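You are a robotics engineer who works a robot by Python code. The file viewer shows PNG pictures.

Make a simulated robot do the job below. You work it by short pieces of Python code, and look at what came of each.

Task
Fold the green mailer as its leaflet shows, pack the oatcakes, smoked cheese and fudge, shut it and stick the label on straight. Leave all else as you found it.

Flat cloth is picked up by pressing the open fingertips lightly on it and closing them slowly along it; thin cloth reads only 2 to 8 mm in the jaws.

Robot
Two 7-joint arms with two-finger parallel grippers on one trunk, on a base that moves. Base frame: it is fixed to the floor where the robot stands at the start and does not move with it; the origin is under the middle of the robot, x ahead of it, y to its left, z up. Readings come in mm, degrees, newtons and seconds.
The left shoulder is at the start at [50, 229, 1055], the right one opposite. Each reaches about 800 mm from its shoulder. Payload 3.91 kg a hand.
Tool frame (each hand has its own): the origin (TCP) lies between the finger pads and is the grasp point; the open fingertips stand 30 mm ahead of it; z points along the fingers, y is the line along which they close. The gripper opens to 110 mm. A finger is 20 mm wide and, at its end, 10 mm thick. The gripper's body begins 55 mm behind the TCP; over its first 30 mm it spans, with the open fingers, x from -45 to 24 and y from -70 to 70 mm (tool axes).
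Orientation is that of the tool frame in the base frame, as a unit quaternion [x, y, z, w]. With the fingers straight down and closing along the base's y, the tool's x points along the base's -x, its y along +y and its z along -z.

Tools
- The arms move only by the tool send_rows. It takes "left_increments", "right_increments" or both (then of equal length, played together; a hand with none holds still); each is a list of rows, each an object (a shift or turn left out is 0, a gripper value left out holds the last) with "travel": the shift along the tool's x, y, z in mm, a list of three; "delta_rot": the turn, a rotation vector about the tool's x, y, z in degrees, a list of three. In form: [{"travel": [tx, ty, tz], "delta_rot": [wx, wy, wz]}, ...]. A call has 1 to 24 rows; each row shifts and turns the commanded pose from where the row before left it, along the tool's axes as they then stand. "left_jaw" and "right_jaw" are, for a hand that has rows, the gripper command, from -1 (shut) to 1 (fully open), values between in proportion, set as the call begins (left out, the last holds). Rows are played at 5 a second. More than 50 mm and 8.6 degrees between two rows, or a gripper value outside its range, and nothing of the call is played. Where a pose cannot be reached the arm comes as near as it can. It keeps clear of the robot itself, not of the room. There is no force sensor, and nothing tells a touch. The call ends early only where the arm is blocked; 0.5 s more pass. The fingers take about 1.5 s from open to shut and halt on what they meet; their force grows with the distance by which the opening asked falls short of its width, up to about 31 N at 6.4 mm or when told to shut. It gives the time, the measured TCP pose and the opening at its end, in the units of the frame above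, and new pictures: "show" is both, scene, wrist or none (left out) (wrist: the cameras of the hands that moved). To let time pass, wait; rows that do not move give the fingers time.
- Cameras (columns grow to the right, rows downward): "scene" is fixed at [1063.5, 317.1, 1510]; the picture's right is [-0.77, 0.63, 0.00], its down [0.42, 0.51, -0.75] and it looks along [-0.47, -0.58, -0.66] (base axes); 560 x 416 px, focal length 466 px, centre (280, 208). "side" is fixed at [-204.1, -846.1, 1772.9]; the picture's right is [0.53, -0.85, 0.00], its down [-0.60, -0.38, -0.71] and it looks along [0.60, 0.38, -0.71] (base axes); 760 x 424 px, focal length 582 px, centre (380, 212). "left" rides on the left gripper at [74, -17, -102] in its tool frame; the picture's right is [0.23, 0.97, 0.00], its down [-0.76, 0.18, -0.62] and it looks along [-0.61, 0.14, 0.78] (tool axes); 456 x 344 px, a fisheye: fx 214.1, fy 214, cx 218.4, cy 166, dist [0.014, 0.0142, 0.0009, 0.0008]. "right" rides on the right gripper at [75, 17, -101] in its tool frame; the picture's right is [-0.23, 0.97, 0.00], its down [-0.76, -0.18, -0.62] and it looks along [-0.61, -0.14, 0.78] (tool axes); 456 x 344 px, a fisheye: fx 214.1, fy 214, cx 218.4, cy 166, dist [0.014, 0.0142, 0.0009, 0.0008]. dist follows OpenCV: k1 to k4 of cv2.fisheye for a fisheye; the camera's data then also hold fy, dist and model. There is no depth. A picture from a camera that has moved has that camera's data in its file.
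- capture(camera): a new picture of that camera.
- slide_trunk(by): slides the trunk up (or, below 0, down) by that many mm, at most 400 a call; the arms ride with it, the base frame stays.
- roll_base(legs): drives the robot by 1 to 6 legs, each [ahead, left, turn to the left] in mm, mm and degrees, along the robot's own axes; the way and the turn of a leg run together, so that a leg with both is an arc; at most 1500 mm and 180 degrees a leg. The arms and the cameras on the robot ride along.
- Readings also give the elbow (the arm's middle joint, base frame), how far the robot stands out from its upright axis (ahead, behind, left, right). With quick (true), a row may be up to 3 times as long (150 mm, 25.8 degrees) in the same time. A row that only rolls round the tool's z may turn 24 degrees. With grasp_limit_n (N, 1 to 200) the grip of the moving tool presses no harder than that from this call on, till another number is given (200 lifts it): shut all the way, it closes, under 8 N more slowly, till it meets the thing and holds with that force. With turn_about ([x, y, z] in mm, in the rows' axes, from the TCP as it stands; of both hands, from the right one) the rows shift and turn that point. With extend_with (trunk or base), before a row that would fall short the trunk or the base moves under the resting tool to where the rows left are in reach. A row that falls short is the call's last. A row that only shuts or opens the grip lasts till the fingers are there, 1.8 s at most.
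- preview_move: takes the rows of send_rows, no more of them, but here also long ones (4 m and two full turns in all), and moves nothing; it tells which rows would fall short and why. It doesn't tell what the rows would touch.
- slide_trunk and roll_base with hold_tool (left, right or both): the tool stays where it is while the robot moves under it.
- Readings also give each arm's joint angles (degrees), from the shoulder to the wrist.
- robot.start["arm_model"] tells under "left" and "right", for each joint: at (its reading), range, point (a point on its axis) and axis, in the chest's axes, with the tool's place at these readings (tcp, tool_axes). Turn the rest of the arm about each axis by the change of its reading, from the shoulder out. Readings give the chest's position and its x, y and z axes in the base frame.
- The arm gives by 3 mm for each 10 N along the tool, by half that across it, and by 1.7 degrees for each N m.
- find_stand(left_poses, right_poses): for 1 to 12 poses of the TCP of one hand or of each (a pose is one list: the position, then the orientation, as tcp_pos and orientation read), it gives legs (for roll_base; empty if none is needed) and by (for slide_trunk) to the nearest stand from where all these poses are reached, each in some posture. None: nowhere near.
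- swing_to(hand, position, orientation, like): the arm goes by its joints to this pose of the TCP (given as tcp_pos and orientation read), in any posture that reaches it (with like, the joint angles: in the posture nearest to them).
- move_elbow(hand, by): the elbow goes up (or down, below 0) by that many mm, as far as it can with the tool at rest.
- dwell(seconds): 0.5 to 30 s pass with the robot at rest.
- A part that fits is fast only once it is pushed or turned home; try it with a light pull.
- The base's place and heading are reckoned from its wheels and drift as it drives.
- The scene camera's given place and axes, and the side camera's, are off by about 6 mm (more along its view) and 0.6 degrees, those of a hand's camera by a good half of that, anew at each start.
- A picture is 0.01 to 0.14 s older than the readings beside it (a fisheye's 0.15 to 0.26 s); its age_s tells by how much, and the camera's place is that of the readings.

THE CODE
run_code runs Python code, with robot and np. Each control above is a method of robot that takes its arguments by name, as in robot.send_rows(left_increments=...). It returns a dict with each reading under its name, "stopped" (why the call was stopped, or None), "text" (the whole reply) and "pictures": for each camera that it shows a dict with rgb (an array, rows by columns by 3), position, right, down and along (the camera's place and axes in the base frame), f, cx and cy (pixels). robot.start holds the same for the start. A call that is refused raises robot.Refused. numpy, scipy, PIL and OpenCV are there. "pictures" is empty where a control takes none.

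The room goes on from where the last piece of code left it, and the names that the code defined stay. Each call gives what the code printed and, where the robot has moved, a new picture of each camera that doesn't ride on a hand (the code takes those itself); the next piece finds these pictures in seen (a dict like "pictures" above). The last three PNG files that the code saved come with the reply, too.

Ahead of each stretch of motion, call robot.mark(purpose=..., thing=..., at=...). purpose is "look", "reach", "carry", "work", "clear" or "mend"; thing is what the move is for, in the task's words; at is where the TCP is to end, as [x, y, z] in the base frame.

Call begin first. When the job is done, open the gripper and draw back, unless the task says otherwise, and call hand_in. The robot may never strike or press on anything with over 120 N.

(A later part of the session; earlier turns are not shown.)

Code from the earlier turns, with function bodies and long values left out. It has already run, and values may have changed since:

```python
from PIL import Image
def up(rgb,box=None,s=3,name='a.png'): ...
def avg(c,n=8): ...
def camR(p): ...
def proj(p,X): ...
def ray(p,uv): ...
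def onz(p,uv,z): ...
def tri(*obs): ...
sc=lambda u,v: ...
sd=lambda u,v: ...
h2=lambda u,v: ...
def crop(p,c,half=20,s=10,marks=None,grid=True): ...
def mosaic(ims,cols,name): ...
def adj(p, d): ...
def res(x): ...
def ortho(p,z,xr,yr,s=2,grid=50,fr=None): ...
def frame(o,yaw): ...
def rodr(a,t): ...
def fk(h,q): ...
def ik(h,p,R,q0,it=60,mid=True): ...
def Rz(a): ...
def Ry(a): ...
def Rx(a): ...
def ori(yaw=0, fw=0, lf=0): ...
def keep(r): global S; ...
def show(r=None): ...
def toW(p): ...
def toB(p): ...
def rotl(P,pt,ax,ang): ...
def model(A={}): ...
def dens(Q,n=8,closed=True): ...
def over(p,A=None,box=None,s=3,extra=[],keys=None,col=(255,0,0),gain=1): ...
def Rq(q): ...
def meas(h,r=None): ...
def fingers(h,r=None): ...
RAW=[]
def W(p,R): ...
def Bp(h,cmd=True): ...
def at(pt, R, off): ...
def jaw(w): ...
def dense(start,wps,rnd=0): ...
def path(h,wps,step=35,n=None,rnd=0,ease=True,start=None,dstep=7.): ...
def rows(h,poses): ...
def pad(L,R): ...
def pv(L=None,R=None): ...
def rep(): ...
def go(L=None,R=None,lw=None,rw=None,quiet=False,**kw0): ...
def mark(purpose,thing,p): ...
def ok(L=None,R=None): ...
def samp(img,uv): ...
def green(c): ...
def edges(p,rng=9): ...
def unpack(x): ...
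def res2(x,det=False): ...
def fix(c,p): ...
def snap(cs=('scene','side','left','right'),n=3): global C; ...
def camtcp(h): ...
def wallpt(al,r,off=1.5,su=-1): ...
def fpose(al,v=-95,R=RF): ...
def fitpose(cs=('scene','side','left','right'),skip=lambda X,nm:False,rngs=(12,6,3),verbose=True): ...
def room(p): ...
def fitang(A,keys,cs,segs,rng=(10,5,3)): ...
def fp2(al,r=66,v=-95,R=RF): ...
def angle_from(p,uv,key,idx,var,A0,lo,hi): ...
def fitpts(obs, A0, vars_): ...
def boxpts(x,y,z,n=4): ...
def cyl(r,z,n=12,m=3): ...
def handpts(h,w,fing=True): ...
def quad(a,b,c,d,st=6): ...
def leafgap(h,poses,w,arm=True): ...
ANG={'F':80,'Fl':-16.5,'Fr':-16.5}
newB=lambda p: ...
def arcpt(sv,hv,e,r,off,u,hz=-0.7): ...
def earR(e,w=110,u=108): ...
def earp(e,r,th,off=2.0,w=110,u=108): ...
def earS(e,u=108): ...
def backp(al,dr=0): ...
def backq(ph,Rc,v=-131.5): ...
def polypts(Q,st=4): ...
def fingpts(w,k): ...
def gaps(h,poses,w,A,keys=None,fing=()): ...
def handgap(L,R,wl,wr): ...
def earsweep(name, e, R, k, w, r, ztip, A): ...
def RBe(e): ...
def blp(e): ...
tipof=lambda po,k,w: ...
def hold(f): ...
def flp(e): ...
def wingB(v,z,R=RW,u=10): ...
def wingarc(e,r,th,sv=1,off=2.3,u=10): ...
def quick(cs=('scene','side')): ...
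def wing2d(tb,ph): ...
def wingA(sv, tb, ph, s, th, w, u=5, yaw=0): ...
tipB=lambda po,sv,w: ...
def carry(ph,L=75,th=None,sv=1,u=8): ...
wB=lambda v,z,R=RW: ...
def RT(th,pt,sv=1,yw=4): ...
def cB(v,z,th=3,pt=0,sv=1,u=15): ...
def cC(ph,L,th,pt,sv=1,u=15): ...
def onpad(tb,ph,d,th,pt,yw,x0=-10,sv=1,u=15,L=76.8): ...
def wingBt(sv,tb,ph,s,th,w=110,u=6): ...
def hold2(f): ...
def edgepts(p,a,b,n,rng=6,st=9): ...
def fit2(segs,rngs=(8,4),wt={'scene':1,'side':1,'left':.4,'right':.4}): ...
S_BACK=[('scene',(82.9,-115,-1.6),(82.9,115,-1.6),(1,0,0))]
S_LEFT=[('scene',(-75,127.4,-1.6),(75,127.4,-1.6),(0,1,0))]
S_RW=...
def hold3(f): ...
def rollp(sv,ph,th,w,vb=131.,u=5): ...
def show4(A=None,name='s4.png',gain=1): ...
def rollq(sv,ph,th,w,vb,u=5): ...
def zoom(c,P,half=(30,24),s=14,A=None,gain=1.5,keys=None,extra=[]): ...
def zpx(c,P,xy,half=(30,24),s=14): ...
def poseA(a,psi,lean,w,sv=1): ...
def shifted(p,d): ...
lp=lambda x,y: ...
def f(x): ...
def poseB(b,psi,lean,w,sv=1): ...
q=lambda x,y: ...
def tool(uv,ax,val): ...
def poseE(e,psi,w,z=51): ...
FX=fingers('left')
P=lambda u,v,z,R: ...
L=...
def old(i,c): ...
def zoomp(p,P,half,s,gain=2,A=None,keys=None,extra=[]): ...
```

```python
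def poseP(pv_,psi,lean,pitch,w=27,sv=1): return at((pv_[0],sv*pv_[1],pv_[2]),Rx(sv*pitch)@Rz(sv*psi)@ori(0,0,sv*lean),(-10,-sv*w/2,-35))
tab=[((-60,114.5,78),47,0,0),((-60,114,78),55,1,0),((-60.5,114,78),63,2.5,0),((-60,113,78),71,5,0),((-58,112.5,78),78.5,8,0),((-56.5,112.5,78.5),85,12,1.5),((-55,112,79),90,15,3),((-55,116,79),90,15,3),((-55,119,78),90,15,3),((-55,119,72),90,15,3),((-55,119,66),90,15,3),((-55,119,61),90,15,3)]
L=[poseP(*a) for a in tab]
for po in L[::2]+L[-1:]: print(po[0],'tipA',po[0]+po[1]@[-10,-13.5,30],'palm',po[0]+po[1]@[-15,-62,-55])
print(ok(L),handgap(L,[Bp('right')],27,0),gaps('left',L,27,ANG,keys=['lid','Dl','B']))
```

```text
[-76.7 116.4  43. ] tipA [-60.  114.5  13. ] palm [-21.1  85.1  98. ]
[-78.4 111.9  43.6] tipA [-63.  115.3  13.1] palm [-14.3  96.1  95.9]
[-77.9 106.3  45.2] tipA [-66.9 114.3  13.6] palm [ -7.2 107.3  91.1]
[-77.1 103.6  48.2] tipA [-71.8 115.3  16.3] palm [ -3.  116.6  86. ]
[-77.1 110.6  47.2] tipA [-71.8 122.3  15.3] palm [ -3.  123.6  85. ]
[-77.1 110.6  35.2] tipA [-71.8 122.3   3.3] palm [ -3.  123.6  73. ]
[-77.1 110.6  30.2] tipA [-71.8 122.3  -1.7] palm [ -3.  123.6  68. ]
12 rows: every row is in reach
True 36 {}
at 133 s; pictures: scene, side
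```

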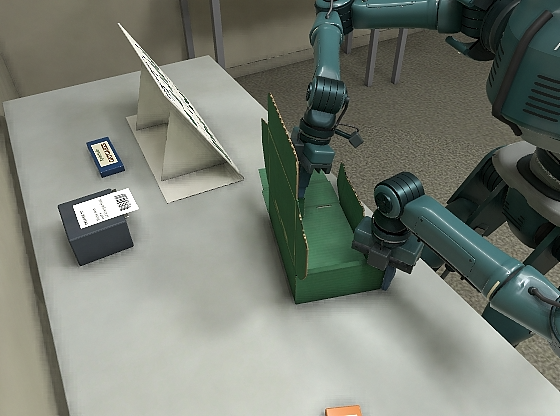

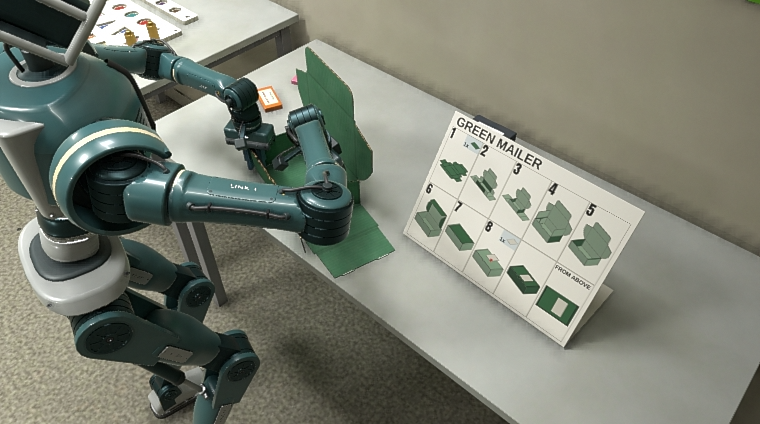

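```python
mark('work','mailer front wall and left inner wall',L[6][0])
LP=L
go(LP[:7],lw=27,grasp_limit_n=200)
snap(n=6); fit2(S_BACK+S_LEFT+S_RW,(5,3)); ANG.update({'Il':177,'F':89,'Sl':89}); show4(None,'a.png',1.2)
mosaic([over(C['left'],ANG,(40,0,340,200),3,gain=1.8,keys=['F','base']),zoom('side',(-85,60,70),(20,14),22,gain=2,A={**ANG,'F':90},keys=['F']),over(C['right'],None,(330,0,456,160),5,gain=2.4),zoom('scene',(-20,123,75),(45,32),10,gain=1.8)],2,'b.png')
```

```text
left at [-77.6 103.7  48.8] err [-0.5  0.1  0.6] rot [-0.   0.1  0. ] w 26.9 q [  62.   23.  -79.   95. -103.  101.  -24.]
right at [ 17.4 -92.6  96.2] err [-0.4  0.9  6.1] rot [ 0.1 -0.8 -0. ] w 0.4 q [  79.   41.  -94.  109. -114.   72. -111.]
t 134.7 stopped None chest [182.3, 56.0, 1169.5]
pose [ 600.8 -143.6  -28.3] moved [5.9 1.5 0. ] -2.34 [3, 16, 7, 5, 4, 7, 7, 5, 4, 3] 0.25
at 135 s; pictures: scene, side, a.png, b.png
```

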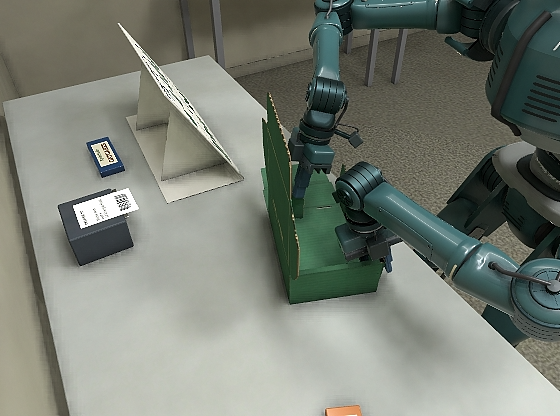

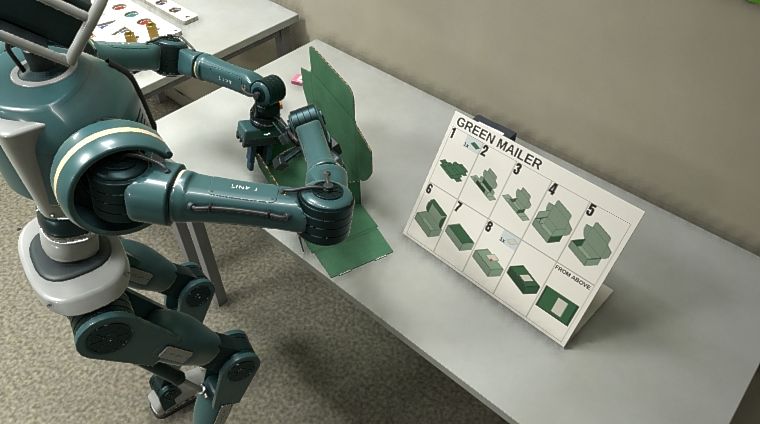

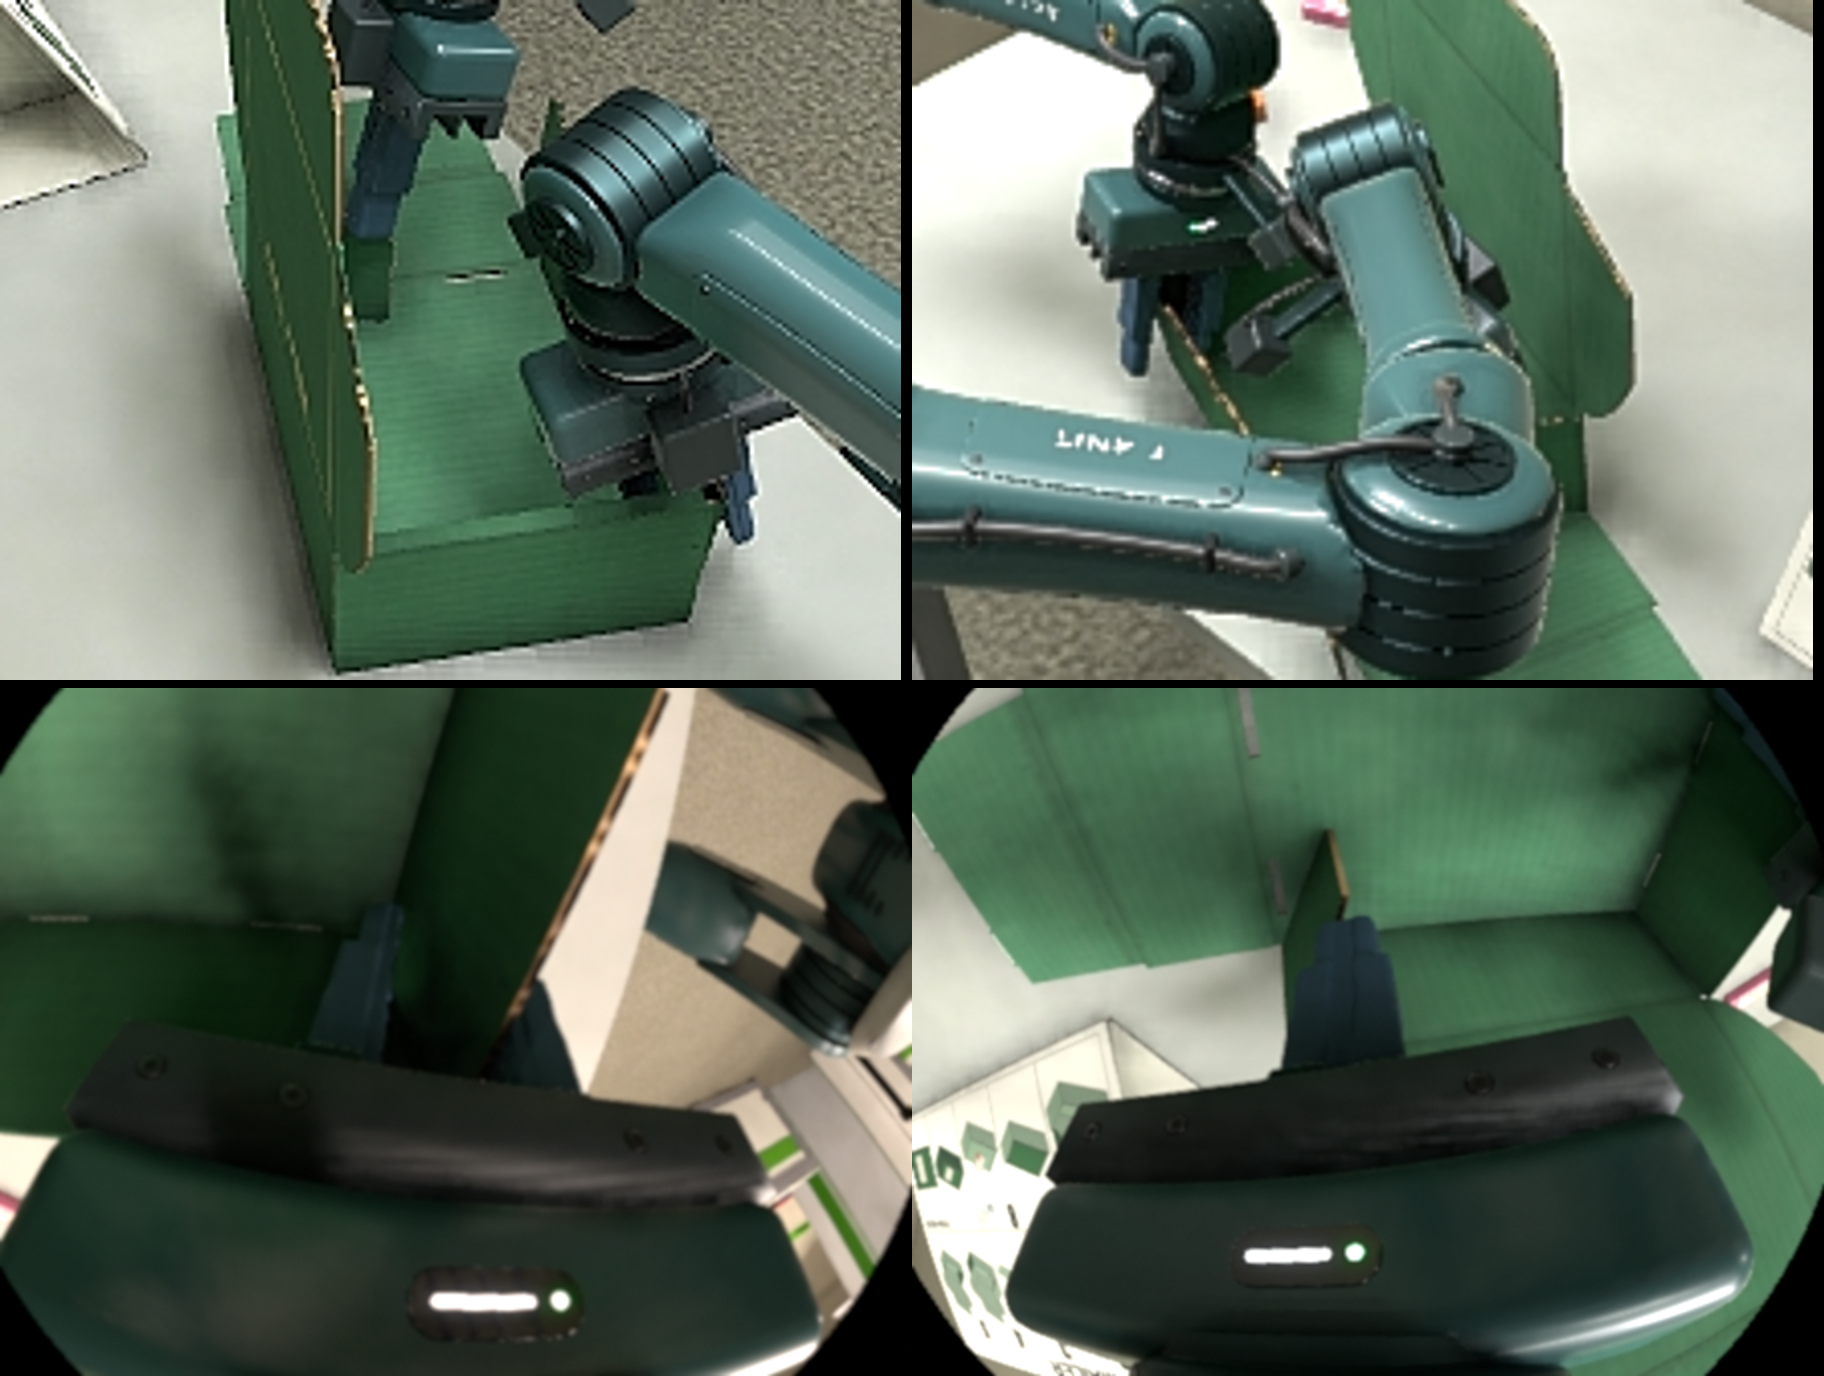

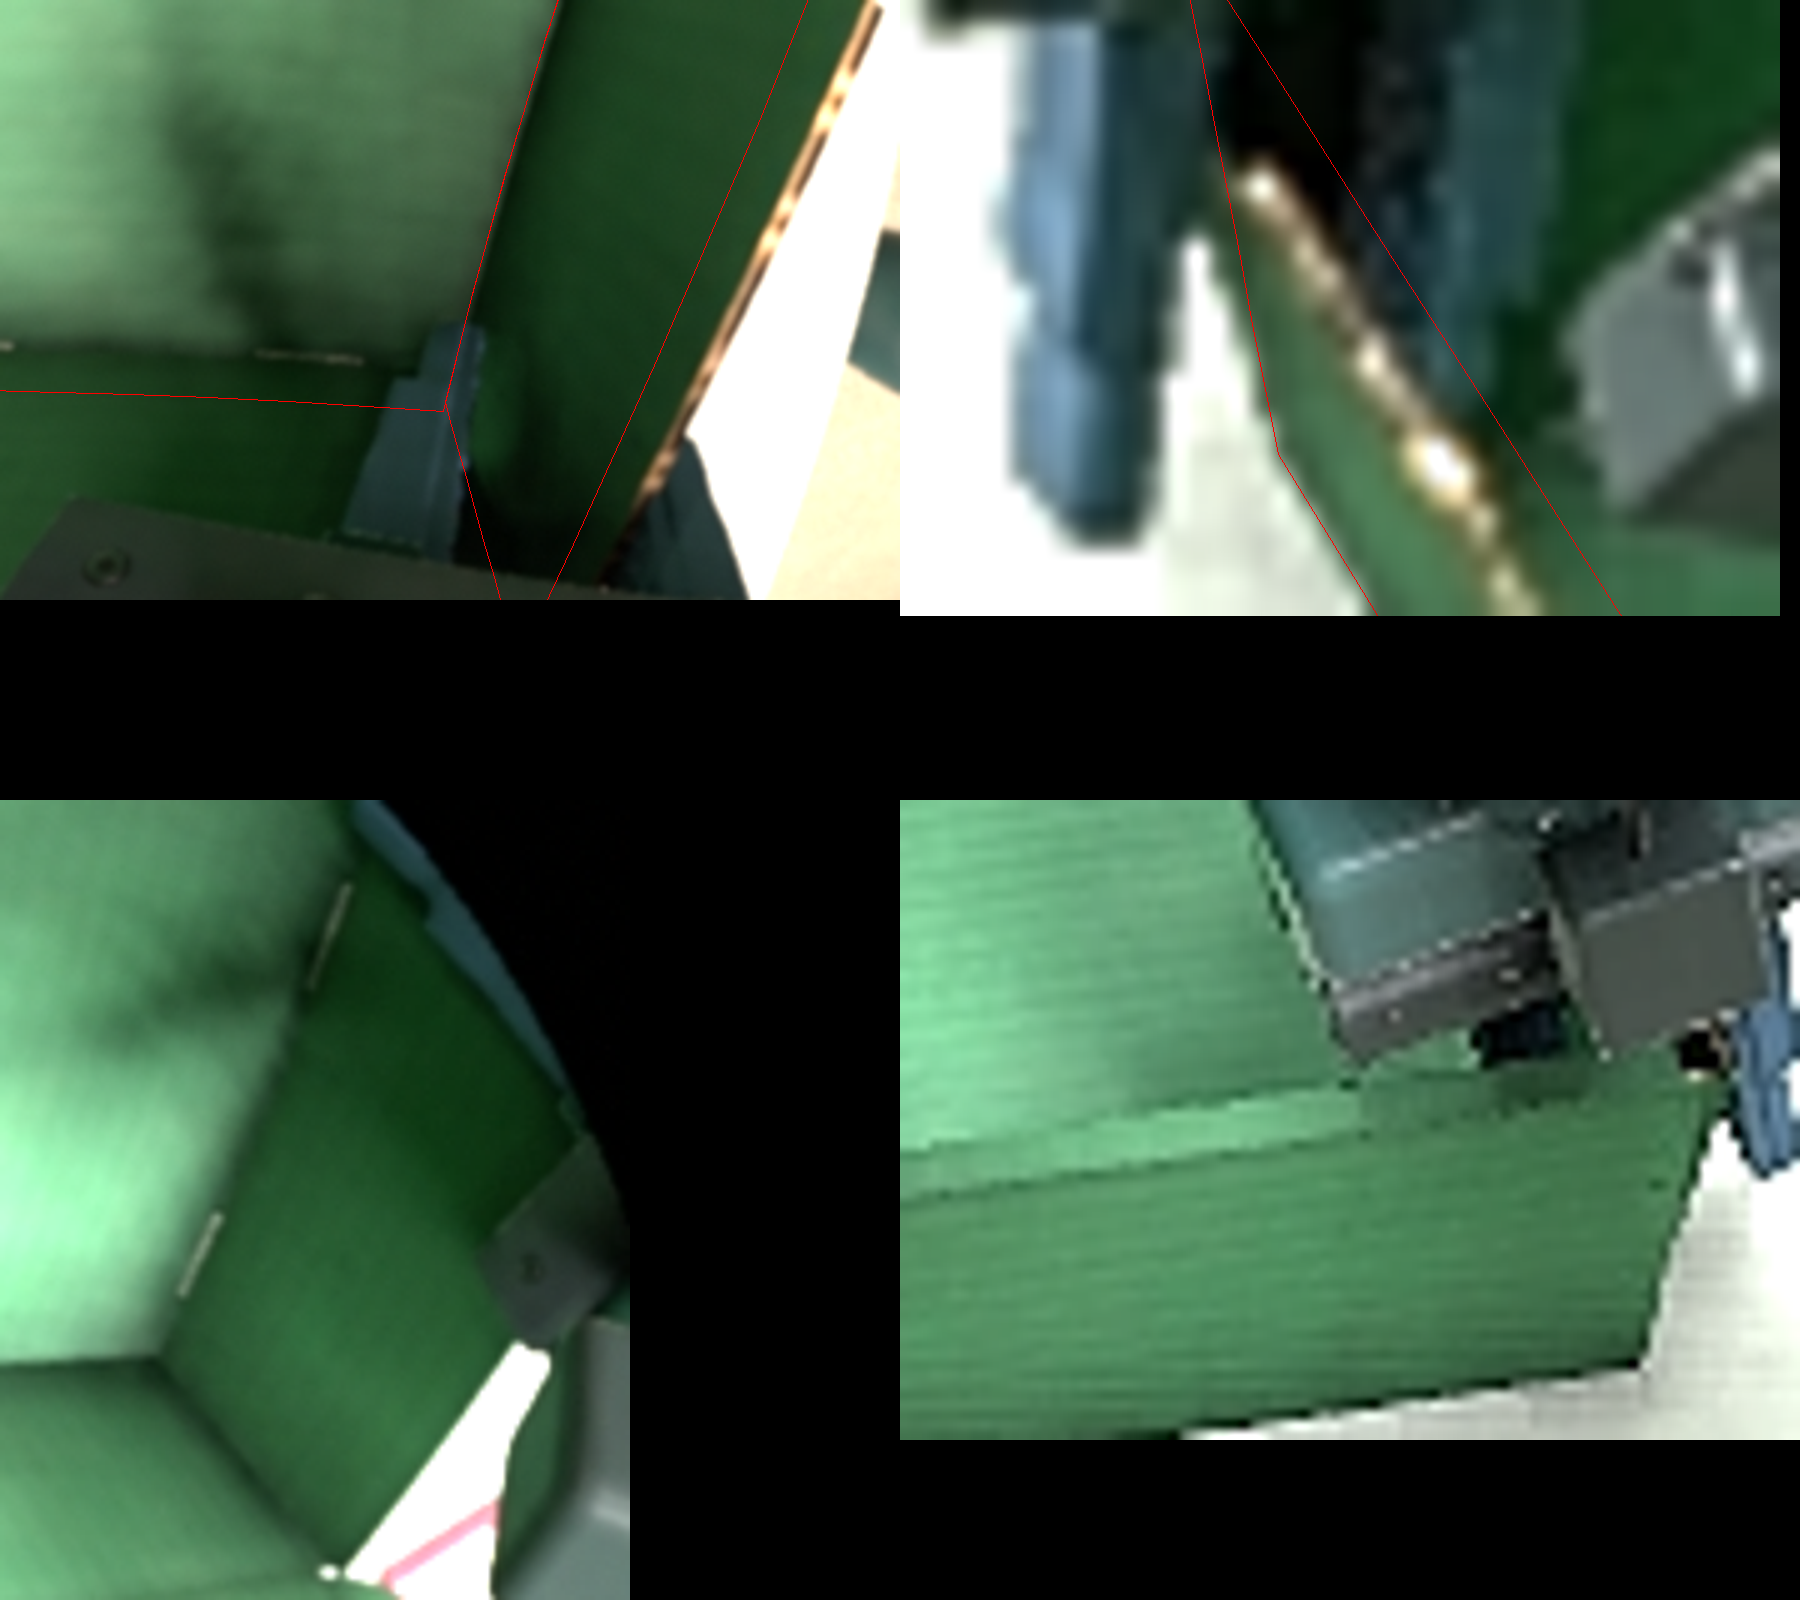

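```python
p,R=Bp('left'); print('pivot now',p+R@[-10,-13.5,-35],'tipA',p+R@[-10,-13.5,30])
tab=[((-63.3,113,80),90,15,3),((-63.3,113,80),90,15,3),((-63.3,116.5,80),90,15,3),((-63.3,119,78),90,15,3),((-63.3,119,73),90,15,3),((-63.3,119,67),90,15,3),((-63.3,119,62),90,15,3)]
L=[poseP(*a,w=18) for a in tab]
print(L[-1][0],'palm',L[-1][0]+L[-1][1]@[-15,-62,-55],handgap(L,[Bp('right')],18,0))
mark('work','mailer left inner wall and tabs',L[-1][0])
go(L,lw=16.5)
snap(n=8); fit2(S_BACK+S_LEFT+S_RW,(5,3)); ANG.update({'Il':180,'F':89,'Sl':89}); show4(None,'a.png',1.2)
mosaic([over(C['left'],ANG,(0,0,300,200),3,gain=2.2,keys=['F','base']),zoom('side',(-85,60,70),(20,14),22,gain=2,A={**ANG,'F':90},keys=['F']),over(C['right'],None,(330,0,456,160),5,gain=2.4),zoom('scene',(-20,123,75),(45,32),10,gain=1.8)],2,'b.png')
```

```text
pivot now [-65.4 107.9  79. ] tipA [-82.3 110.5  16.3]
[-81.1 110.7  30. ] palm [ -6.9 123.7  67.9] 39
left at [-81.  110.   40.2] err [ 0.  -0.7 10.1] rot [-0.5 -1.6 -0.1] w 17.7 q [  62.   25.  -79.   94. -105.   99.  -29.]
right at [ 13.2 -93.2  96.3] err [-2.6  1.2  6.2] rot [ 0.2 -0.5  0.1] w 0.4 q [  79.   41.  -94.  109. -114.   72. -111.]
t 136.5 stopped None chest [180.5, 56.2, 1171.1]
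pose [ 603.3 -139.7  -28.7] moved [0.4 4.7 0. ] -0.41 [4, 16, 7, 5, 4, 7, 7, 5, 4, 3] 0.2
at 136 s; pictures: scene, side, a.png, b.png
```

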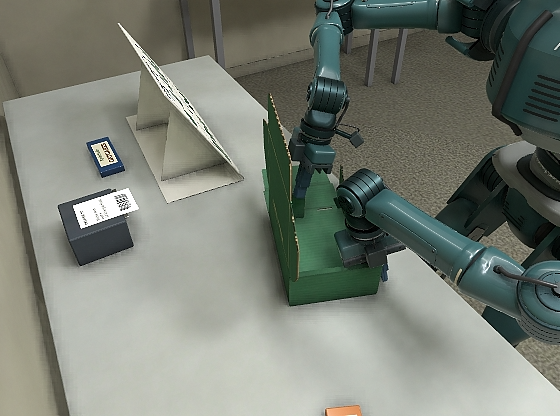

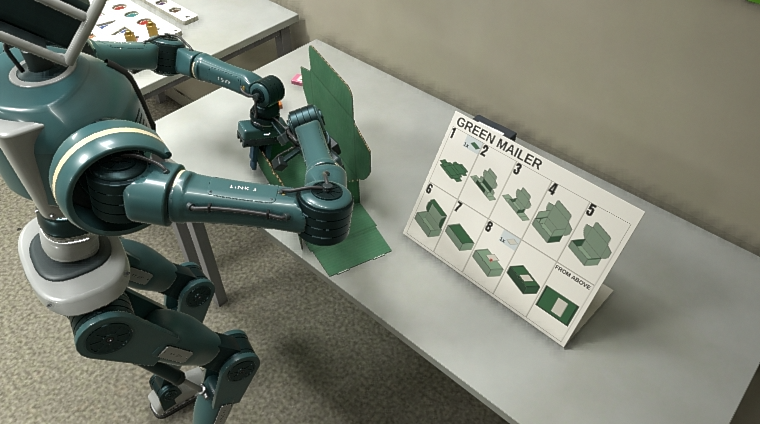

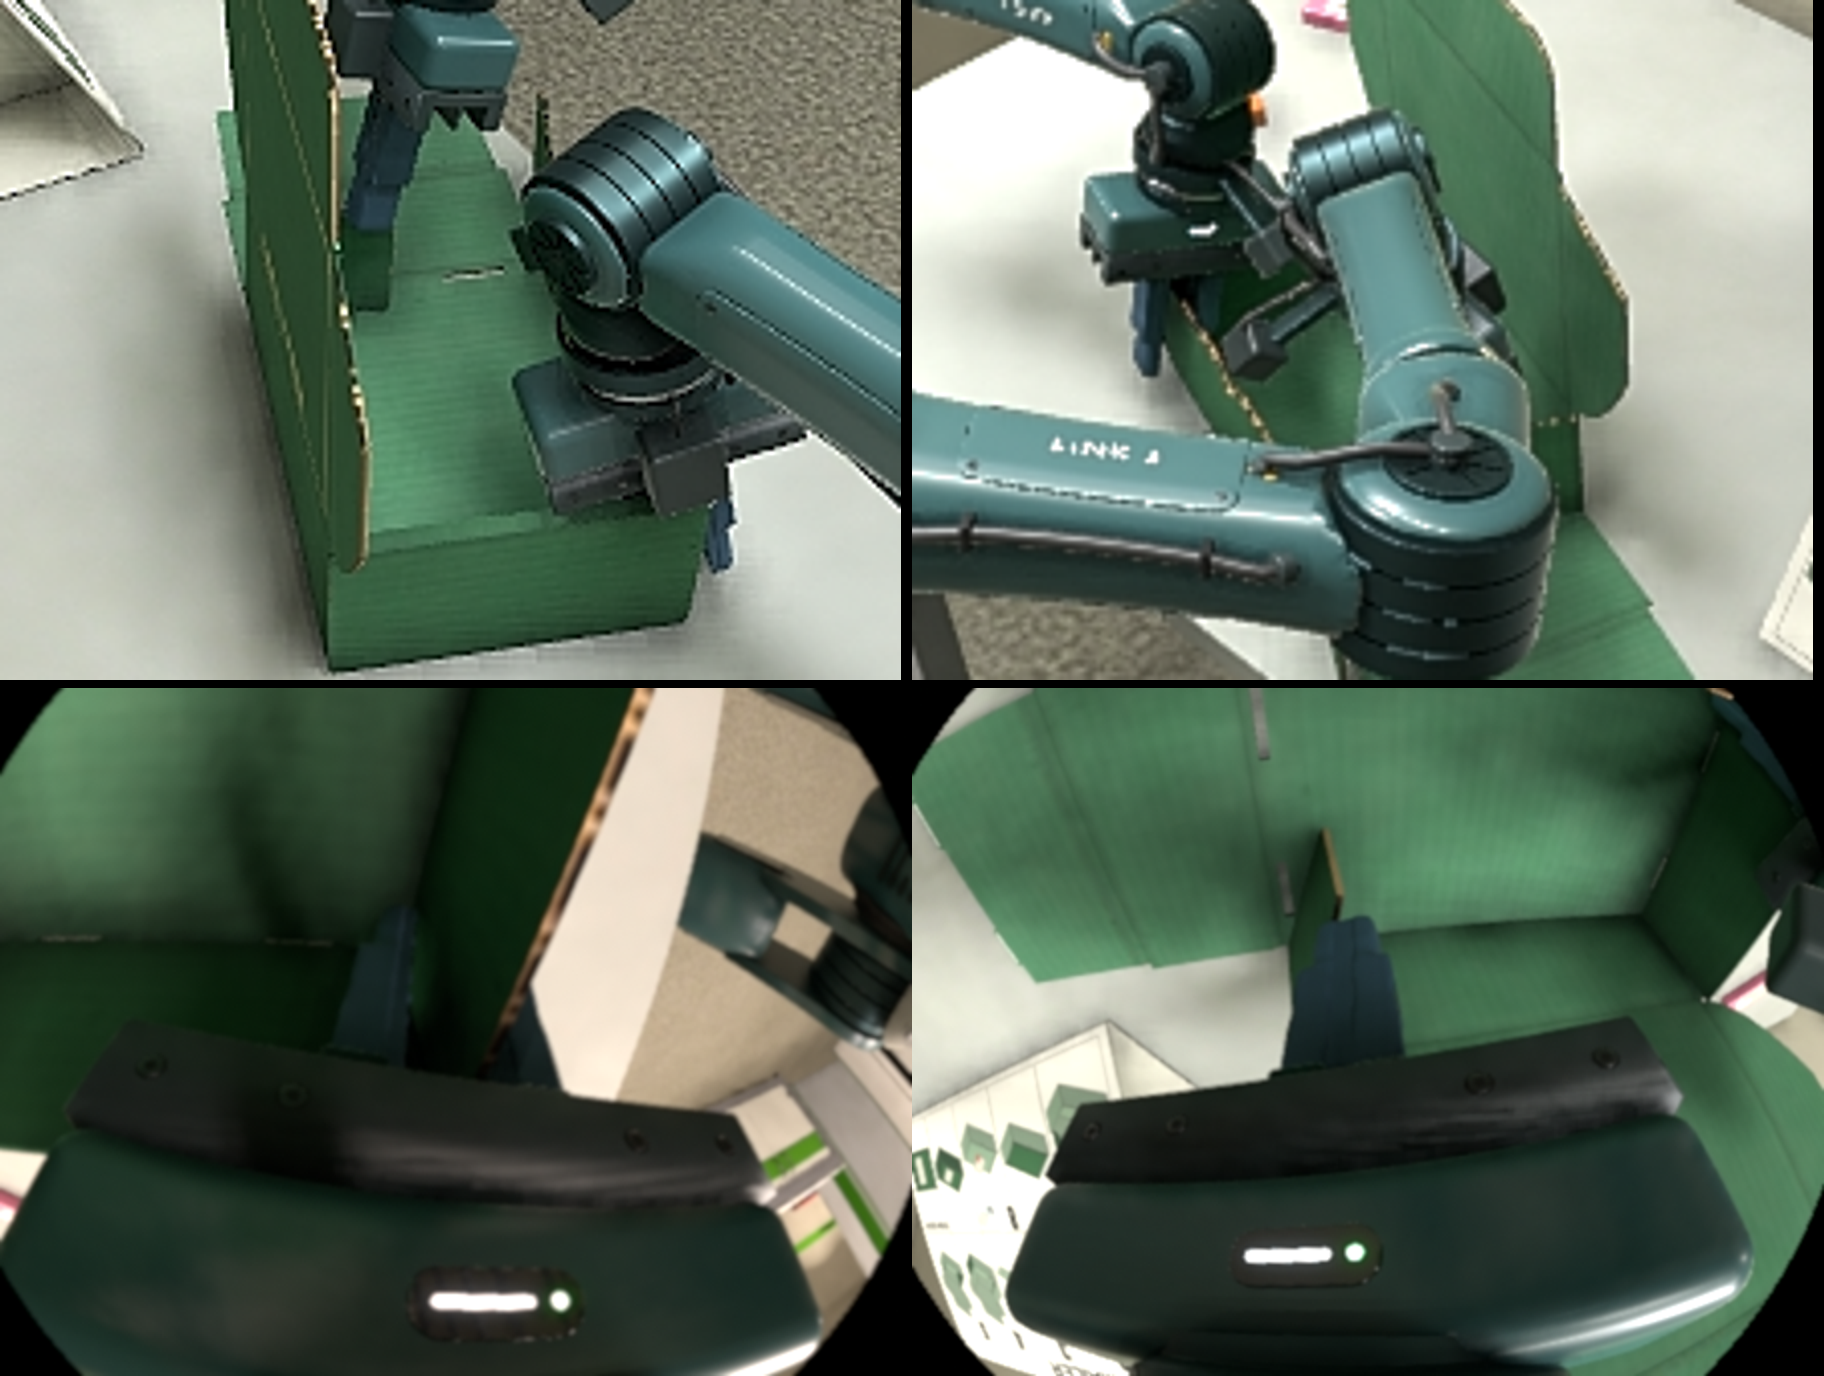

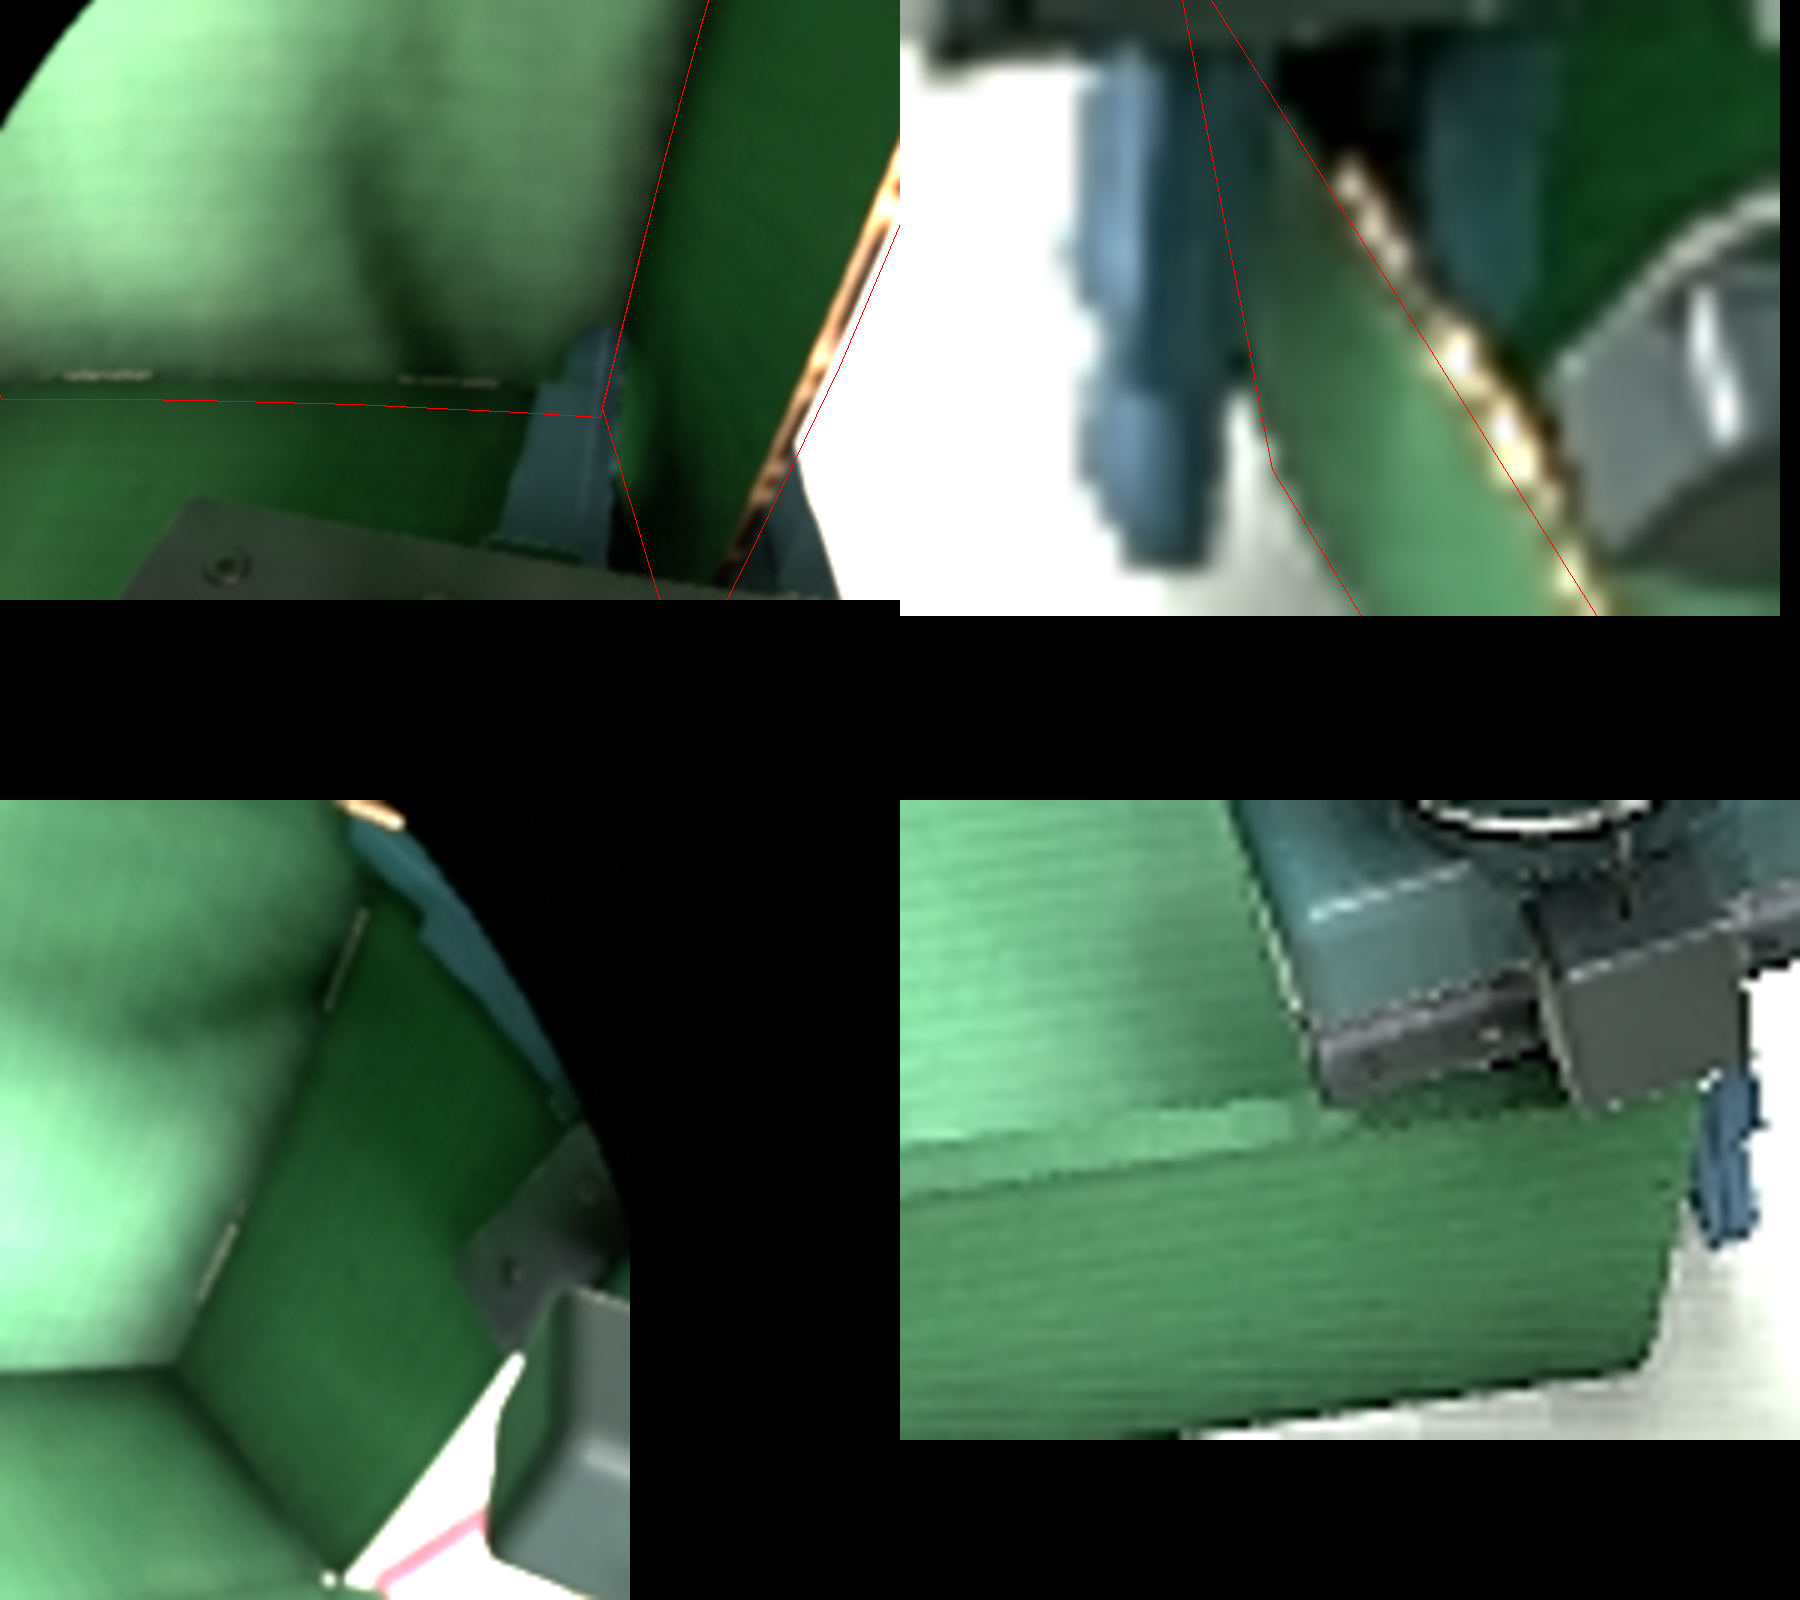

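```python
snap(n=14); rep()
sl=['slot1l','slot-1l']
mosaic([zoom('right',(43,118,0),(20,16),22,gain=3.2),zoom('right',(43,118,0),(20,16),22,gain=3.2,A=ANG,keys=sl+['base']),zoom('left',(43,118,0),(25,12),17.6,gain=4),zoom('left',(43,118,0),(25,12),17.6,gain=4,A=ANG,keys=sl+['base']),zoom('left',(-43,118,0),(25,12),17.6,gain=5),zoom('left',(-43,118,0),(25,12),17.6,gain=5,A=ANG,keys=sl+['base'])],2,'a.png')
```

```text
left at [-82.2 104.8  40.2] err [ 0.  -0.7 10.1] rot [-0.5 -1.6 -0.1] w 17.7 q [  62.   25.  -79.   94. -105.   99.  -29.]
right at [ 13.5 -97.8  96.3] err [-2.6  1.2  6.2] rot [ 0.2 -0.5  0.1] w 0.4 q [  79.   41.  -94.  109. -114.   72. -111.]
t 136.5 stopped None chest [180.5, 56.2, 1171.1]
at 136 s; pictures: none, as the robot has not moved
```

View /a.png

```text
The path /a.png does not exist. Please provide a valid path.
```

```python
import os; print(os.getcwd())
mosaic([zoom('right',(43,118,0),(20,16),22,gain=3.2),zoom('right',(43,118,0),(20,16),22,gain=3.2,A=ANG,keys=sl+['base']),zoom('left',(43,118,0),(25,12),17.6,gain=4),zoom('left',(43,118,0),(25,12),17.6,gain=4,A=ANG,keys=sl+['base']),zoom('left',(-43,118,0),(25,12),17.6,gain=5),zoom('left',(-43,118,0),(25,12),17.6,gain=5,A=ANG,keys=sl+['base'])],2,'c.png')
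print(Image.open('c.png').size,os.path.getsize('c.png'))
```

```text
/workdir/runs/start0
(1760, 2112) 331543
at 136 s; pictures: none, as the robot has not moved
```

```python
def mosaic(ims,cols,name):
    rows_=[ims[i:i+cols] for i in range(0,len(ims),cols)]
    M=Image.new('RGB',(max(sum(i.width for i in r) for r in rows_),sum(max(i.height for i in r) for r in rows_))); y=0
    for r in rows_:
        x=0
        for i in r: M.paste(i,(x,y)); x+=i.width
        y+=max(i.height for i in r)
    k=1850/max(M.size)
    if k<1: M=M.resize((int(M.width*k),int(M.height*k)),Image.LANCZOS)
    M.save(name)
mosaic([zoom('right',(43,118,0),(20,16),22,gain=3.2),zoom('right',(43,118,0),(20,16),22,gain=3.2,A=ANG,keys=sl+['base']),zoom('left',(43,118,0),(25,12),17.6,gain=4),zoom('left',(43,118,0),(25,12),17.6,gain=4,A=ANG,keys=sl+['base']),zoom('left',(-43,118,0),(25,12),17.6,gain=5),zoom('left',(-43,118,0),(25,12),17.6,gain=5,A=ANG,keys=sl+['base'])],2,'c.png')
```

```text
at 136 s; pictures: c.png
```

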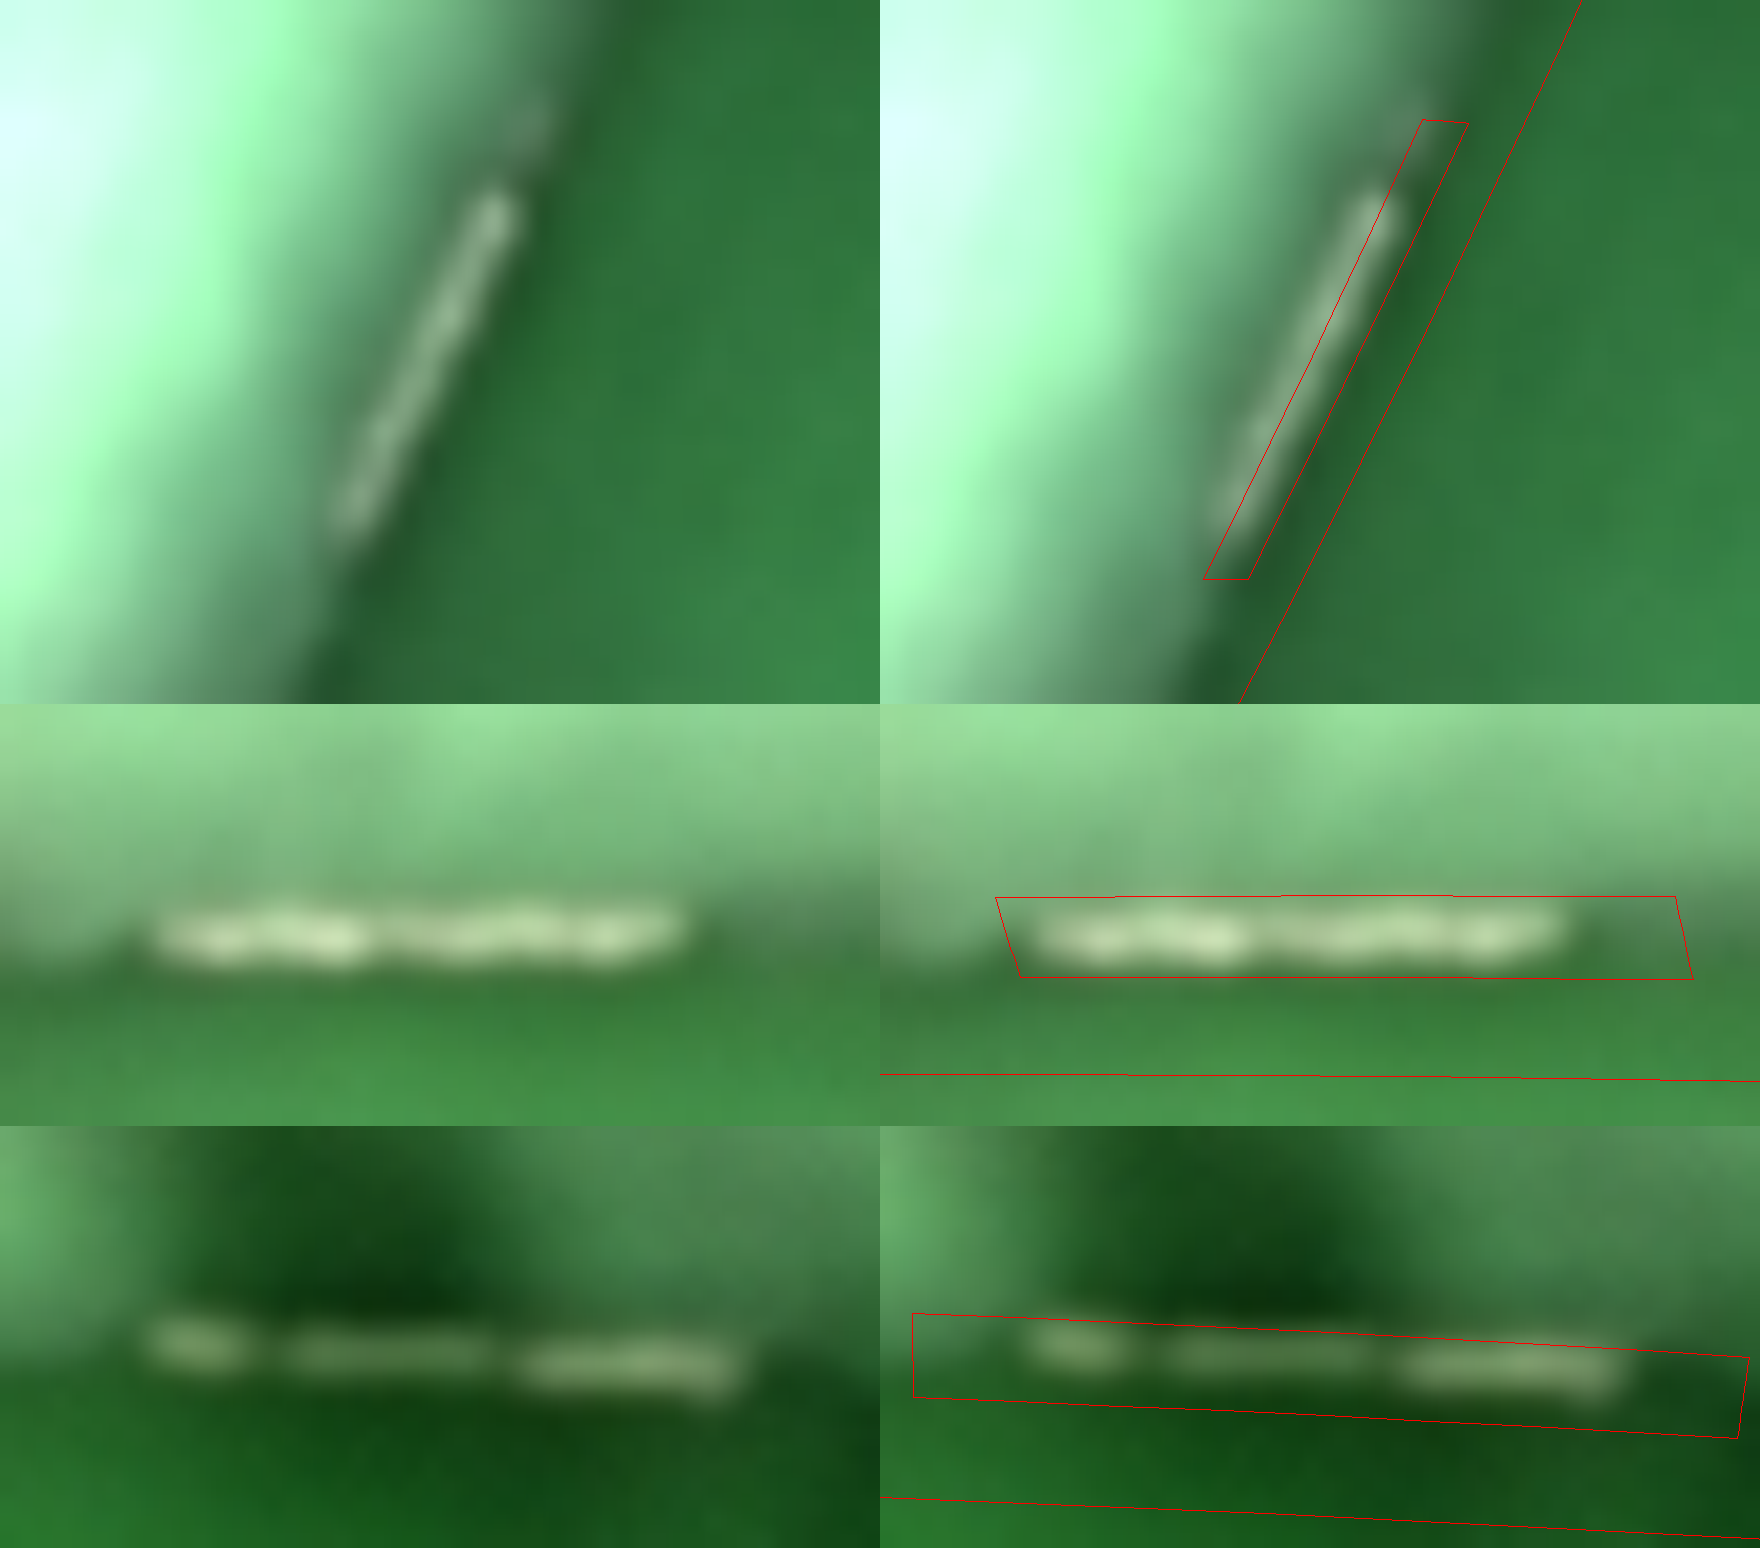

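```python
def rotabout(po,c,Rm): c=np.array(c,float); return c+Rm@(po[0]-c),Rm@po[1]
p0=Bp('left'); L=[rotabout(p0,(0,120,70),Rx(a)) for a in(2,4.5,6.5)]
L=[(p+[0,0.4*i,0],R) for i,(p,R) in enumerate(L,1)]
print(L[-1][0],L[-1][0]+L[-1][1]@[-10,-9,30],handgap(L,[Bp('right')],18,0))
mark('work','mailer left inner wall and tabs',L[-1][0])
go(L)
snap(n=10); fit2(S_BACK+S_LEFT+S_RW,(5,3))
def tabs(name='c.png'): mosaic([zoom('right',(43,118,0),(20,16),22,gain=3.2),zoom('right',(43,118,0),(20,16),22,gain=3.2,A=ANG,keys=sl+['base']),zoom('left',(43,118,0),(25,12),17.6,gain=4),zoom('left',(43,118,0),(25,12),17.6,gain=4,A=ANG,keys=sl+['base']),zoom('left',(-43,118,0),(25,12),17.6,gain=5),zoom('left',(-43,118,0),(25,12),17.6,gain=5,A=ANG,keys=sl+['base'])],2,name)
tabs(); show4(None,'a.png',1.3)
```

```text
[-82.2 111.2  28.6] [-81.4 126.3  -0.6] 41
left at [-82.3 107.4  36.8] err [-0.1 -3.8  8.1] rot [-1.3 -2.2 -0.4] w 17.4 q [  64.   23.  -84.   94. -106.  100.  -26.]
right at [ 13.6 -98.1  96.2] err [-2.5  0.9  6.1] rot [ 0.1 -0.5  0.1] w 0.4 q [  79.   41.  -94.  109. -114.   72. -111.]
t 137.4 stopped None chest [180.8, 55.9, 1169.1]
pose [ 603.8 -139.1  -28.9] moved [0.1 0.7 0. ] -0.19 [4, 16, 7, 5, 4, 7, 7, 5, 4, 2] 0.2
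at 137 s; pictures: scene, side, c.png, a.png
```

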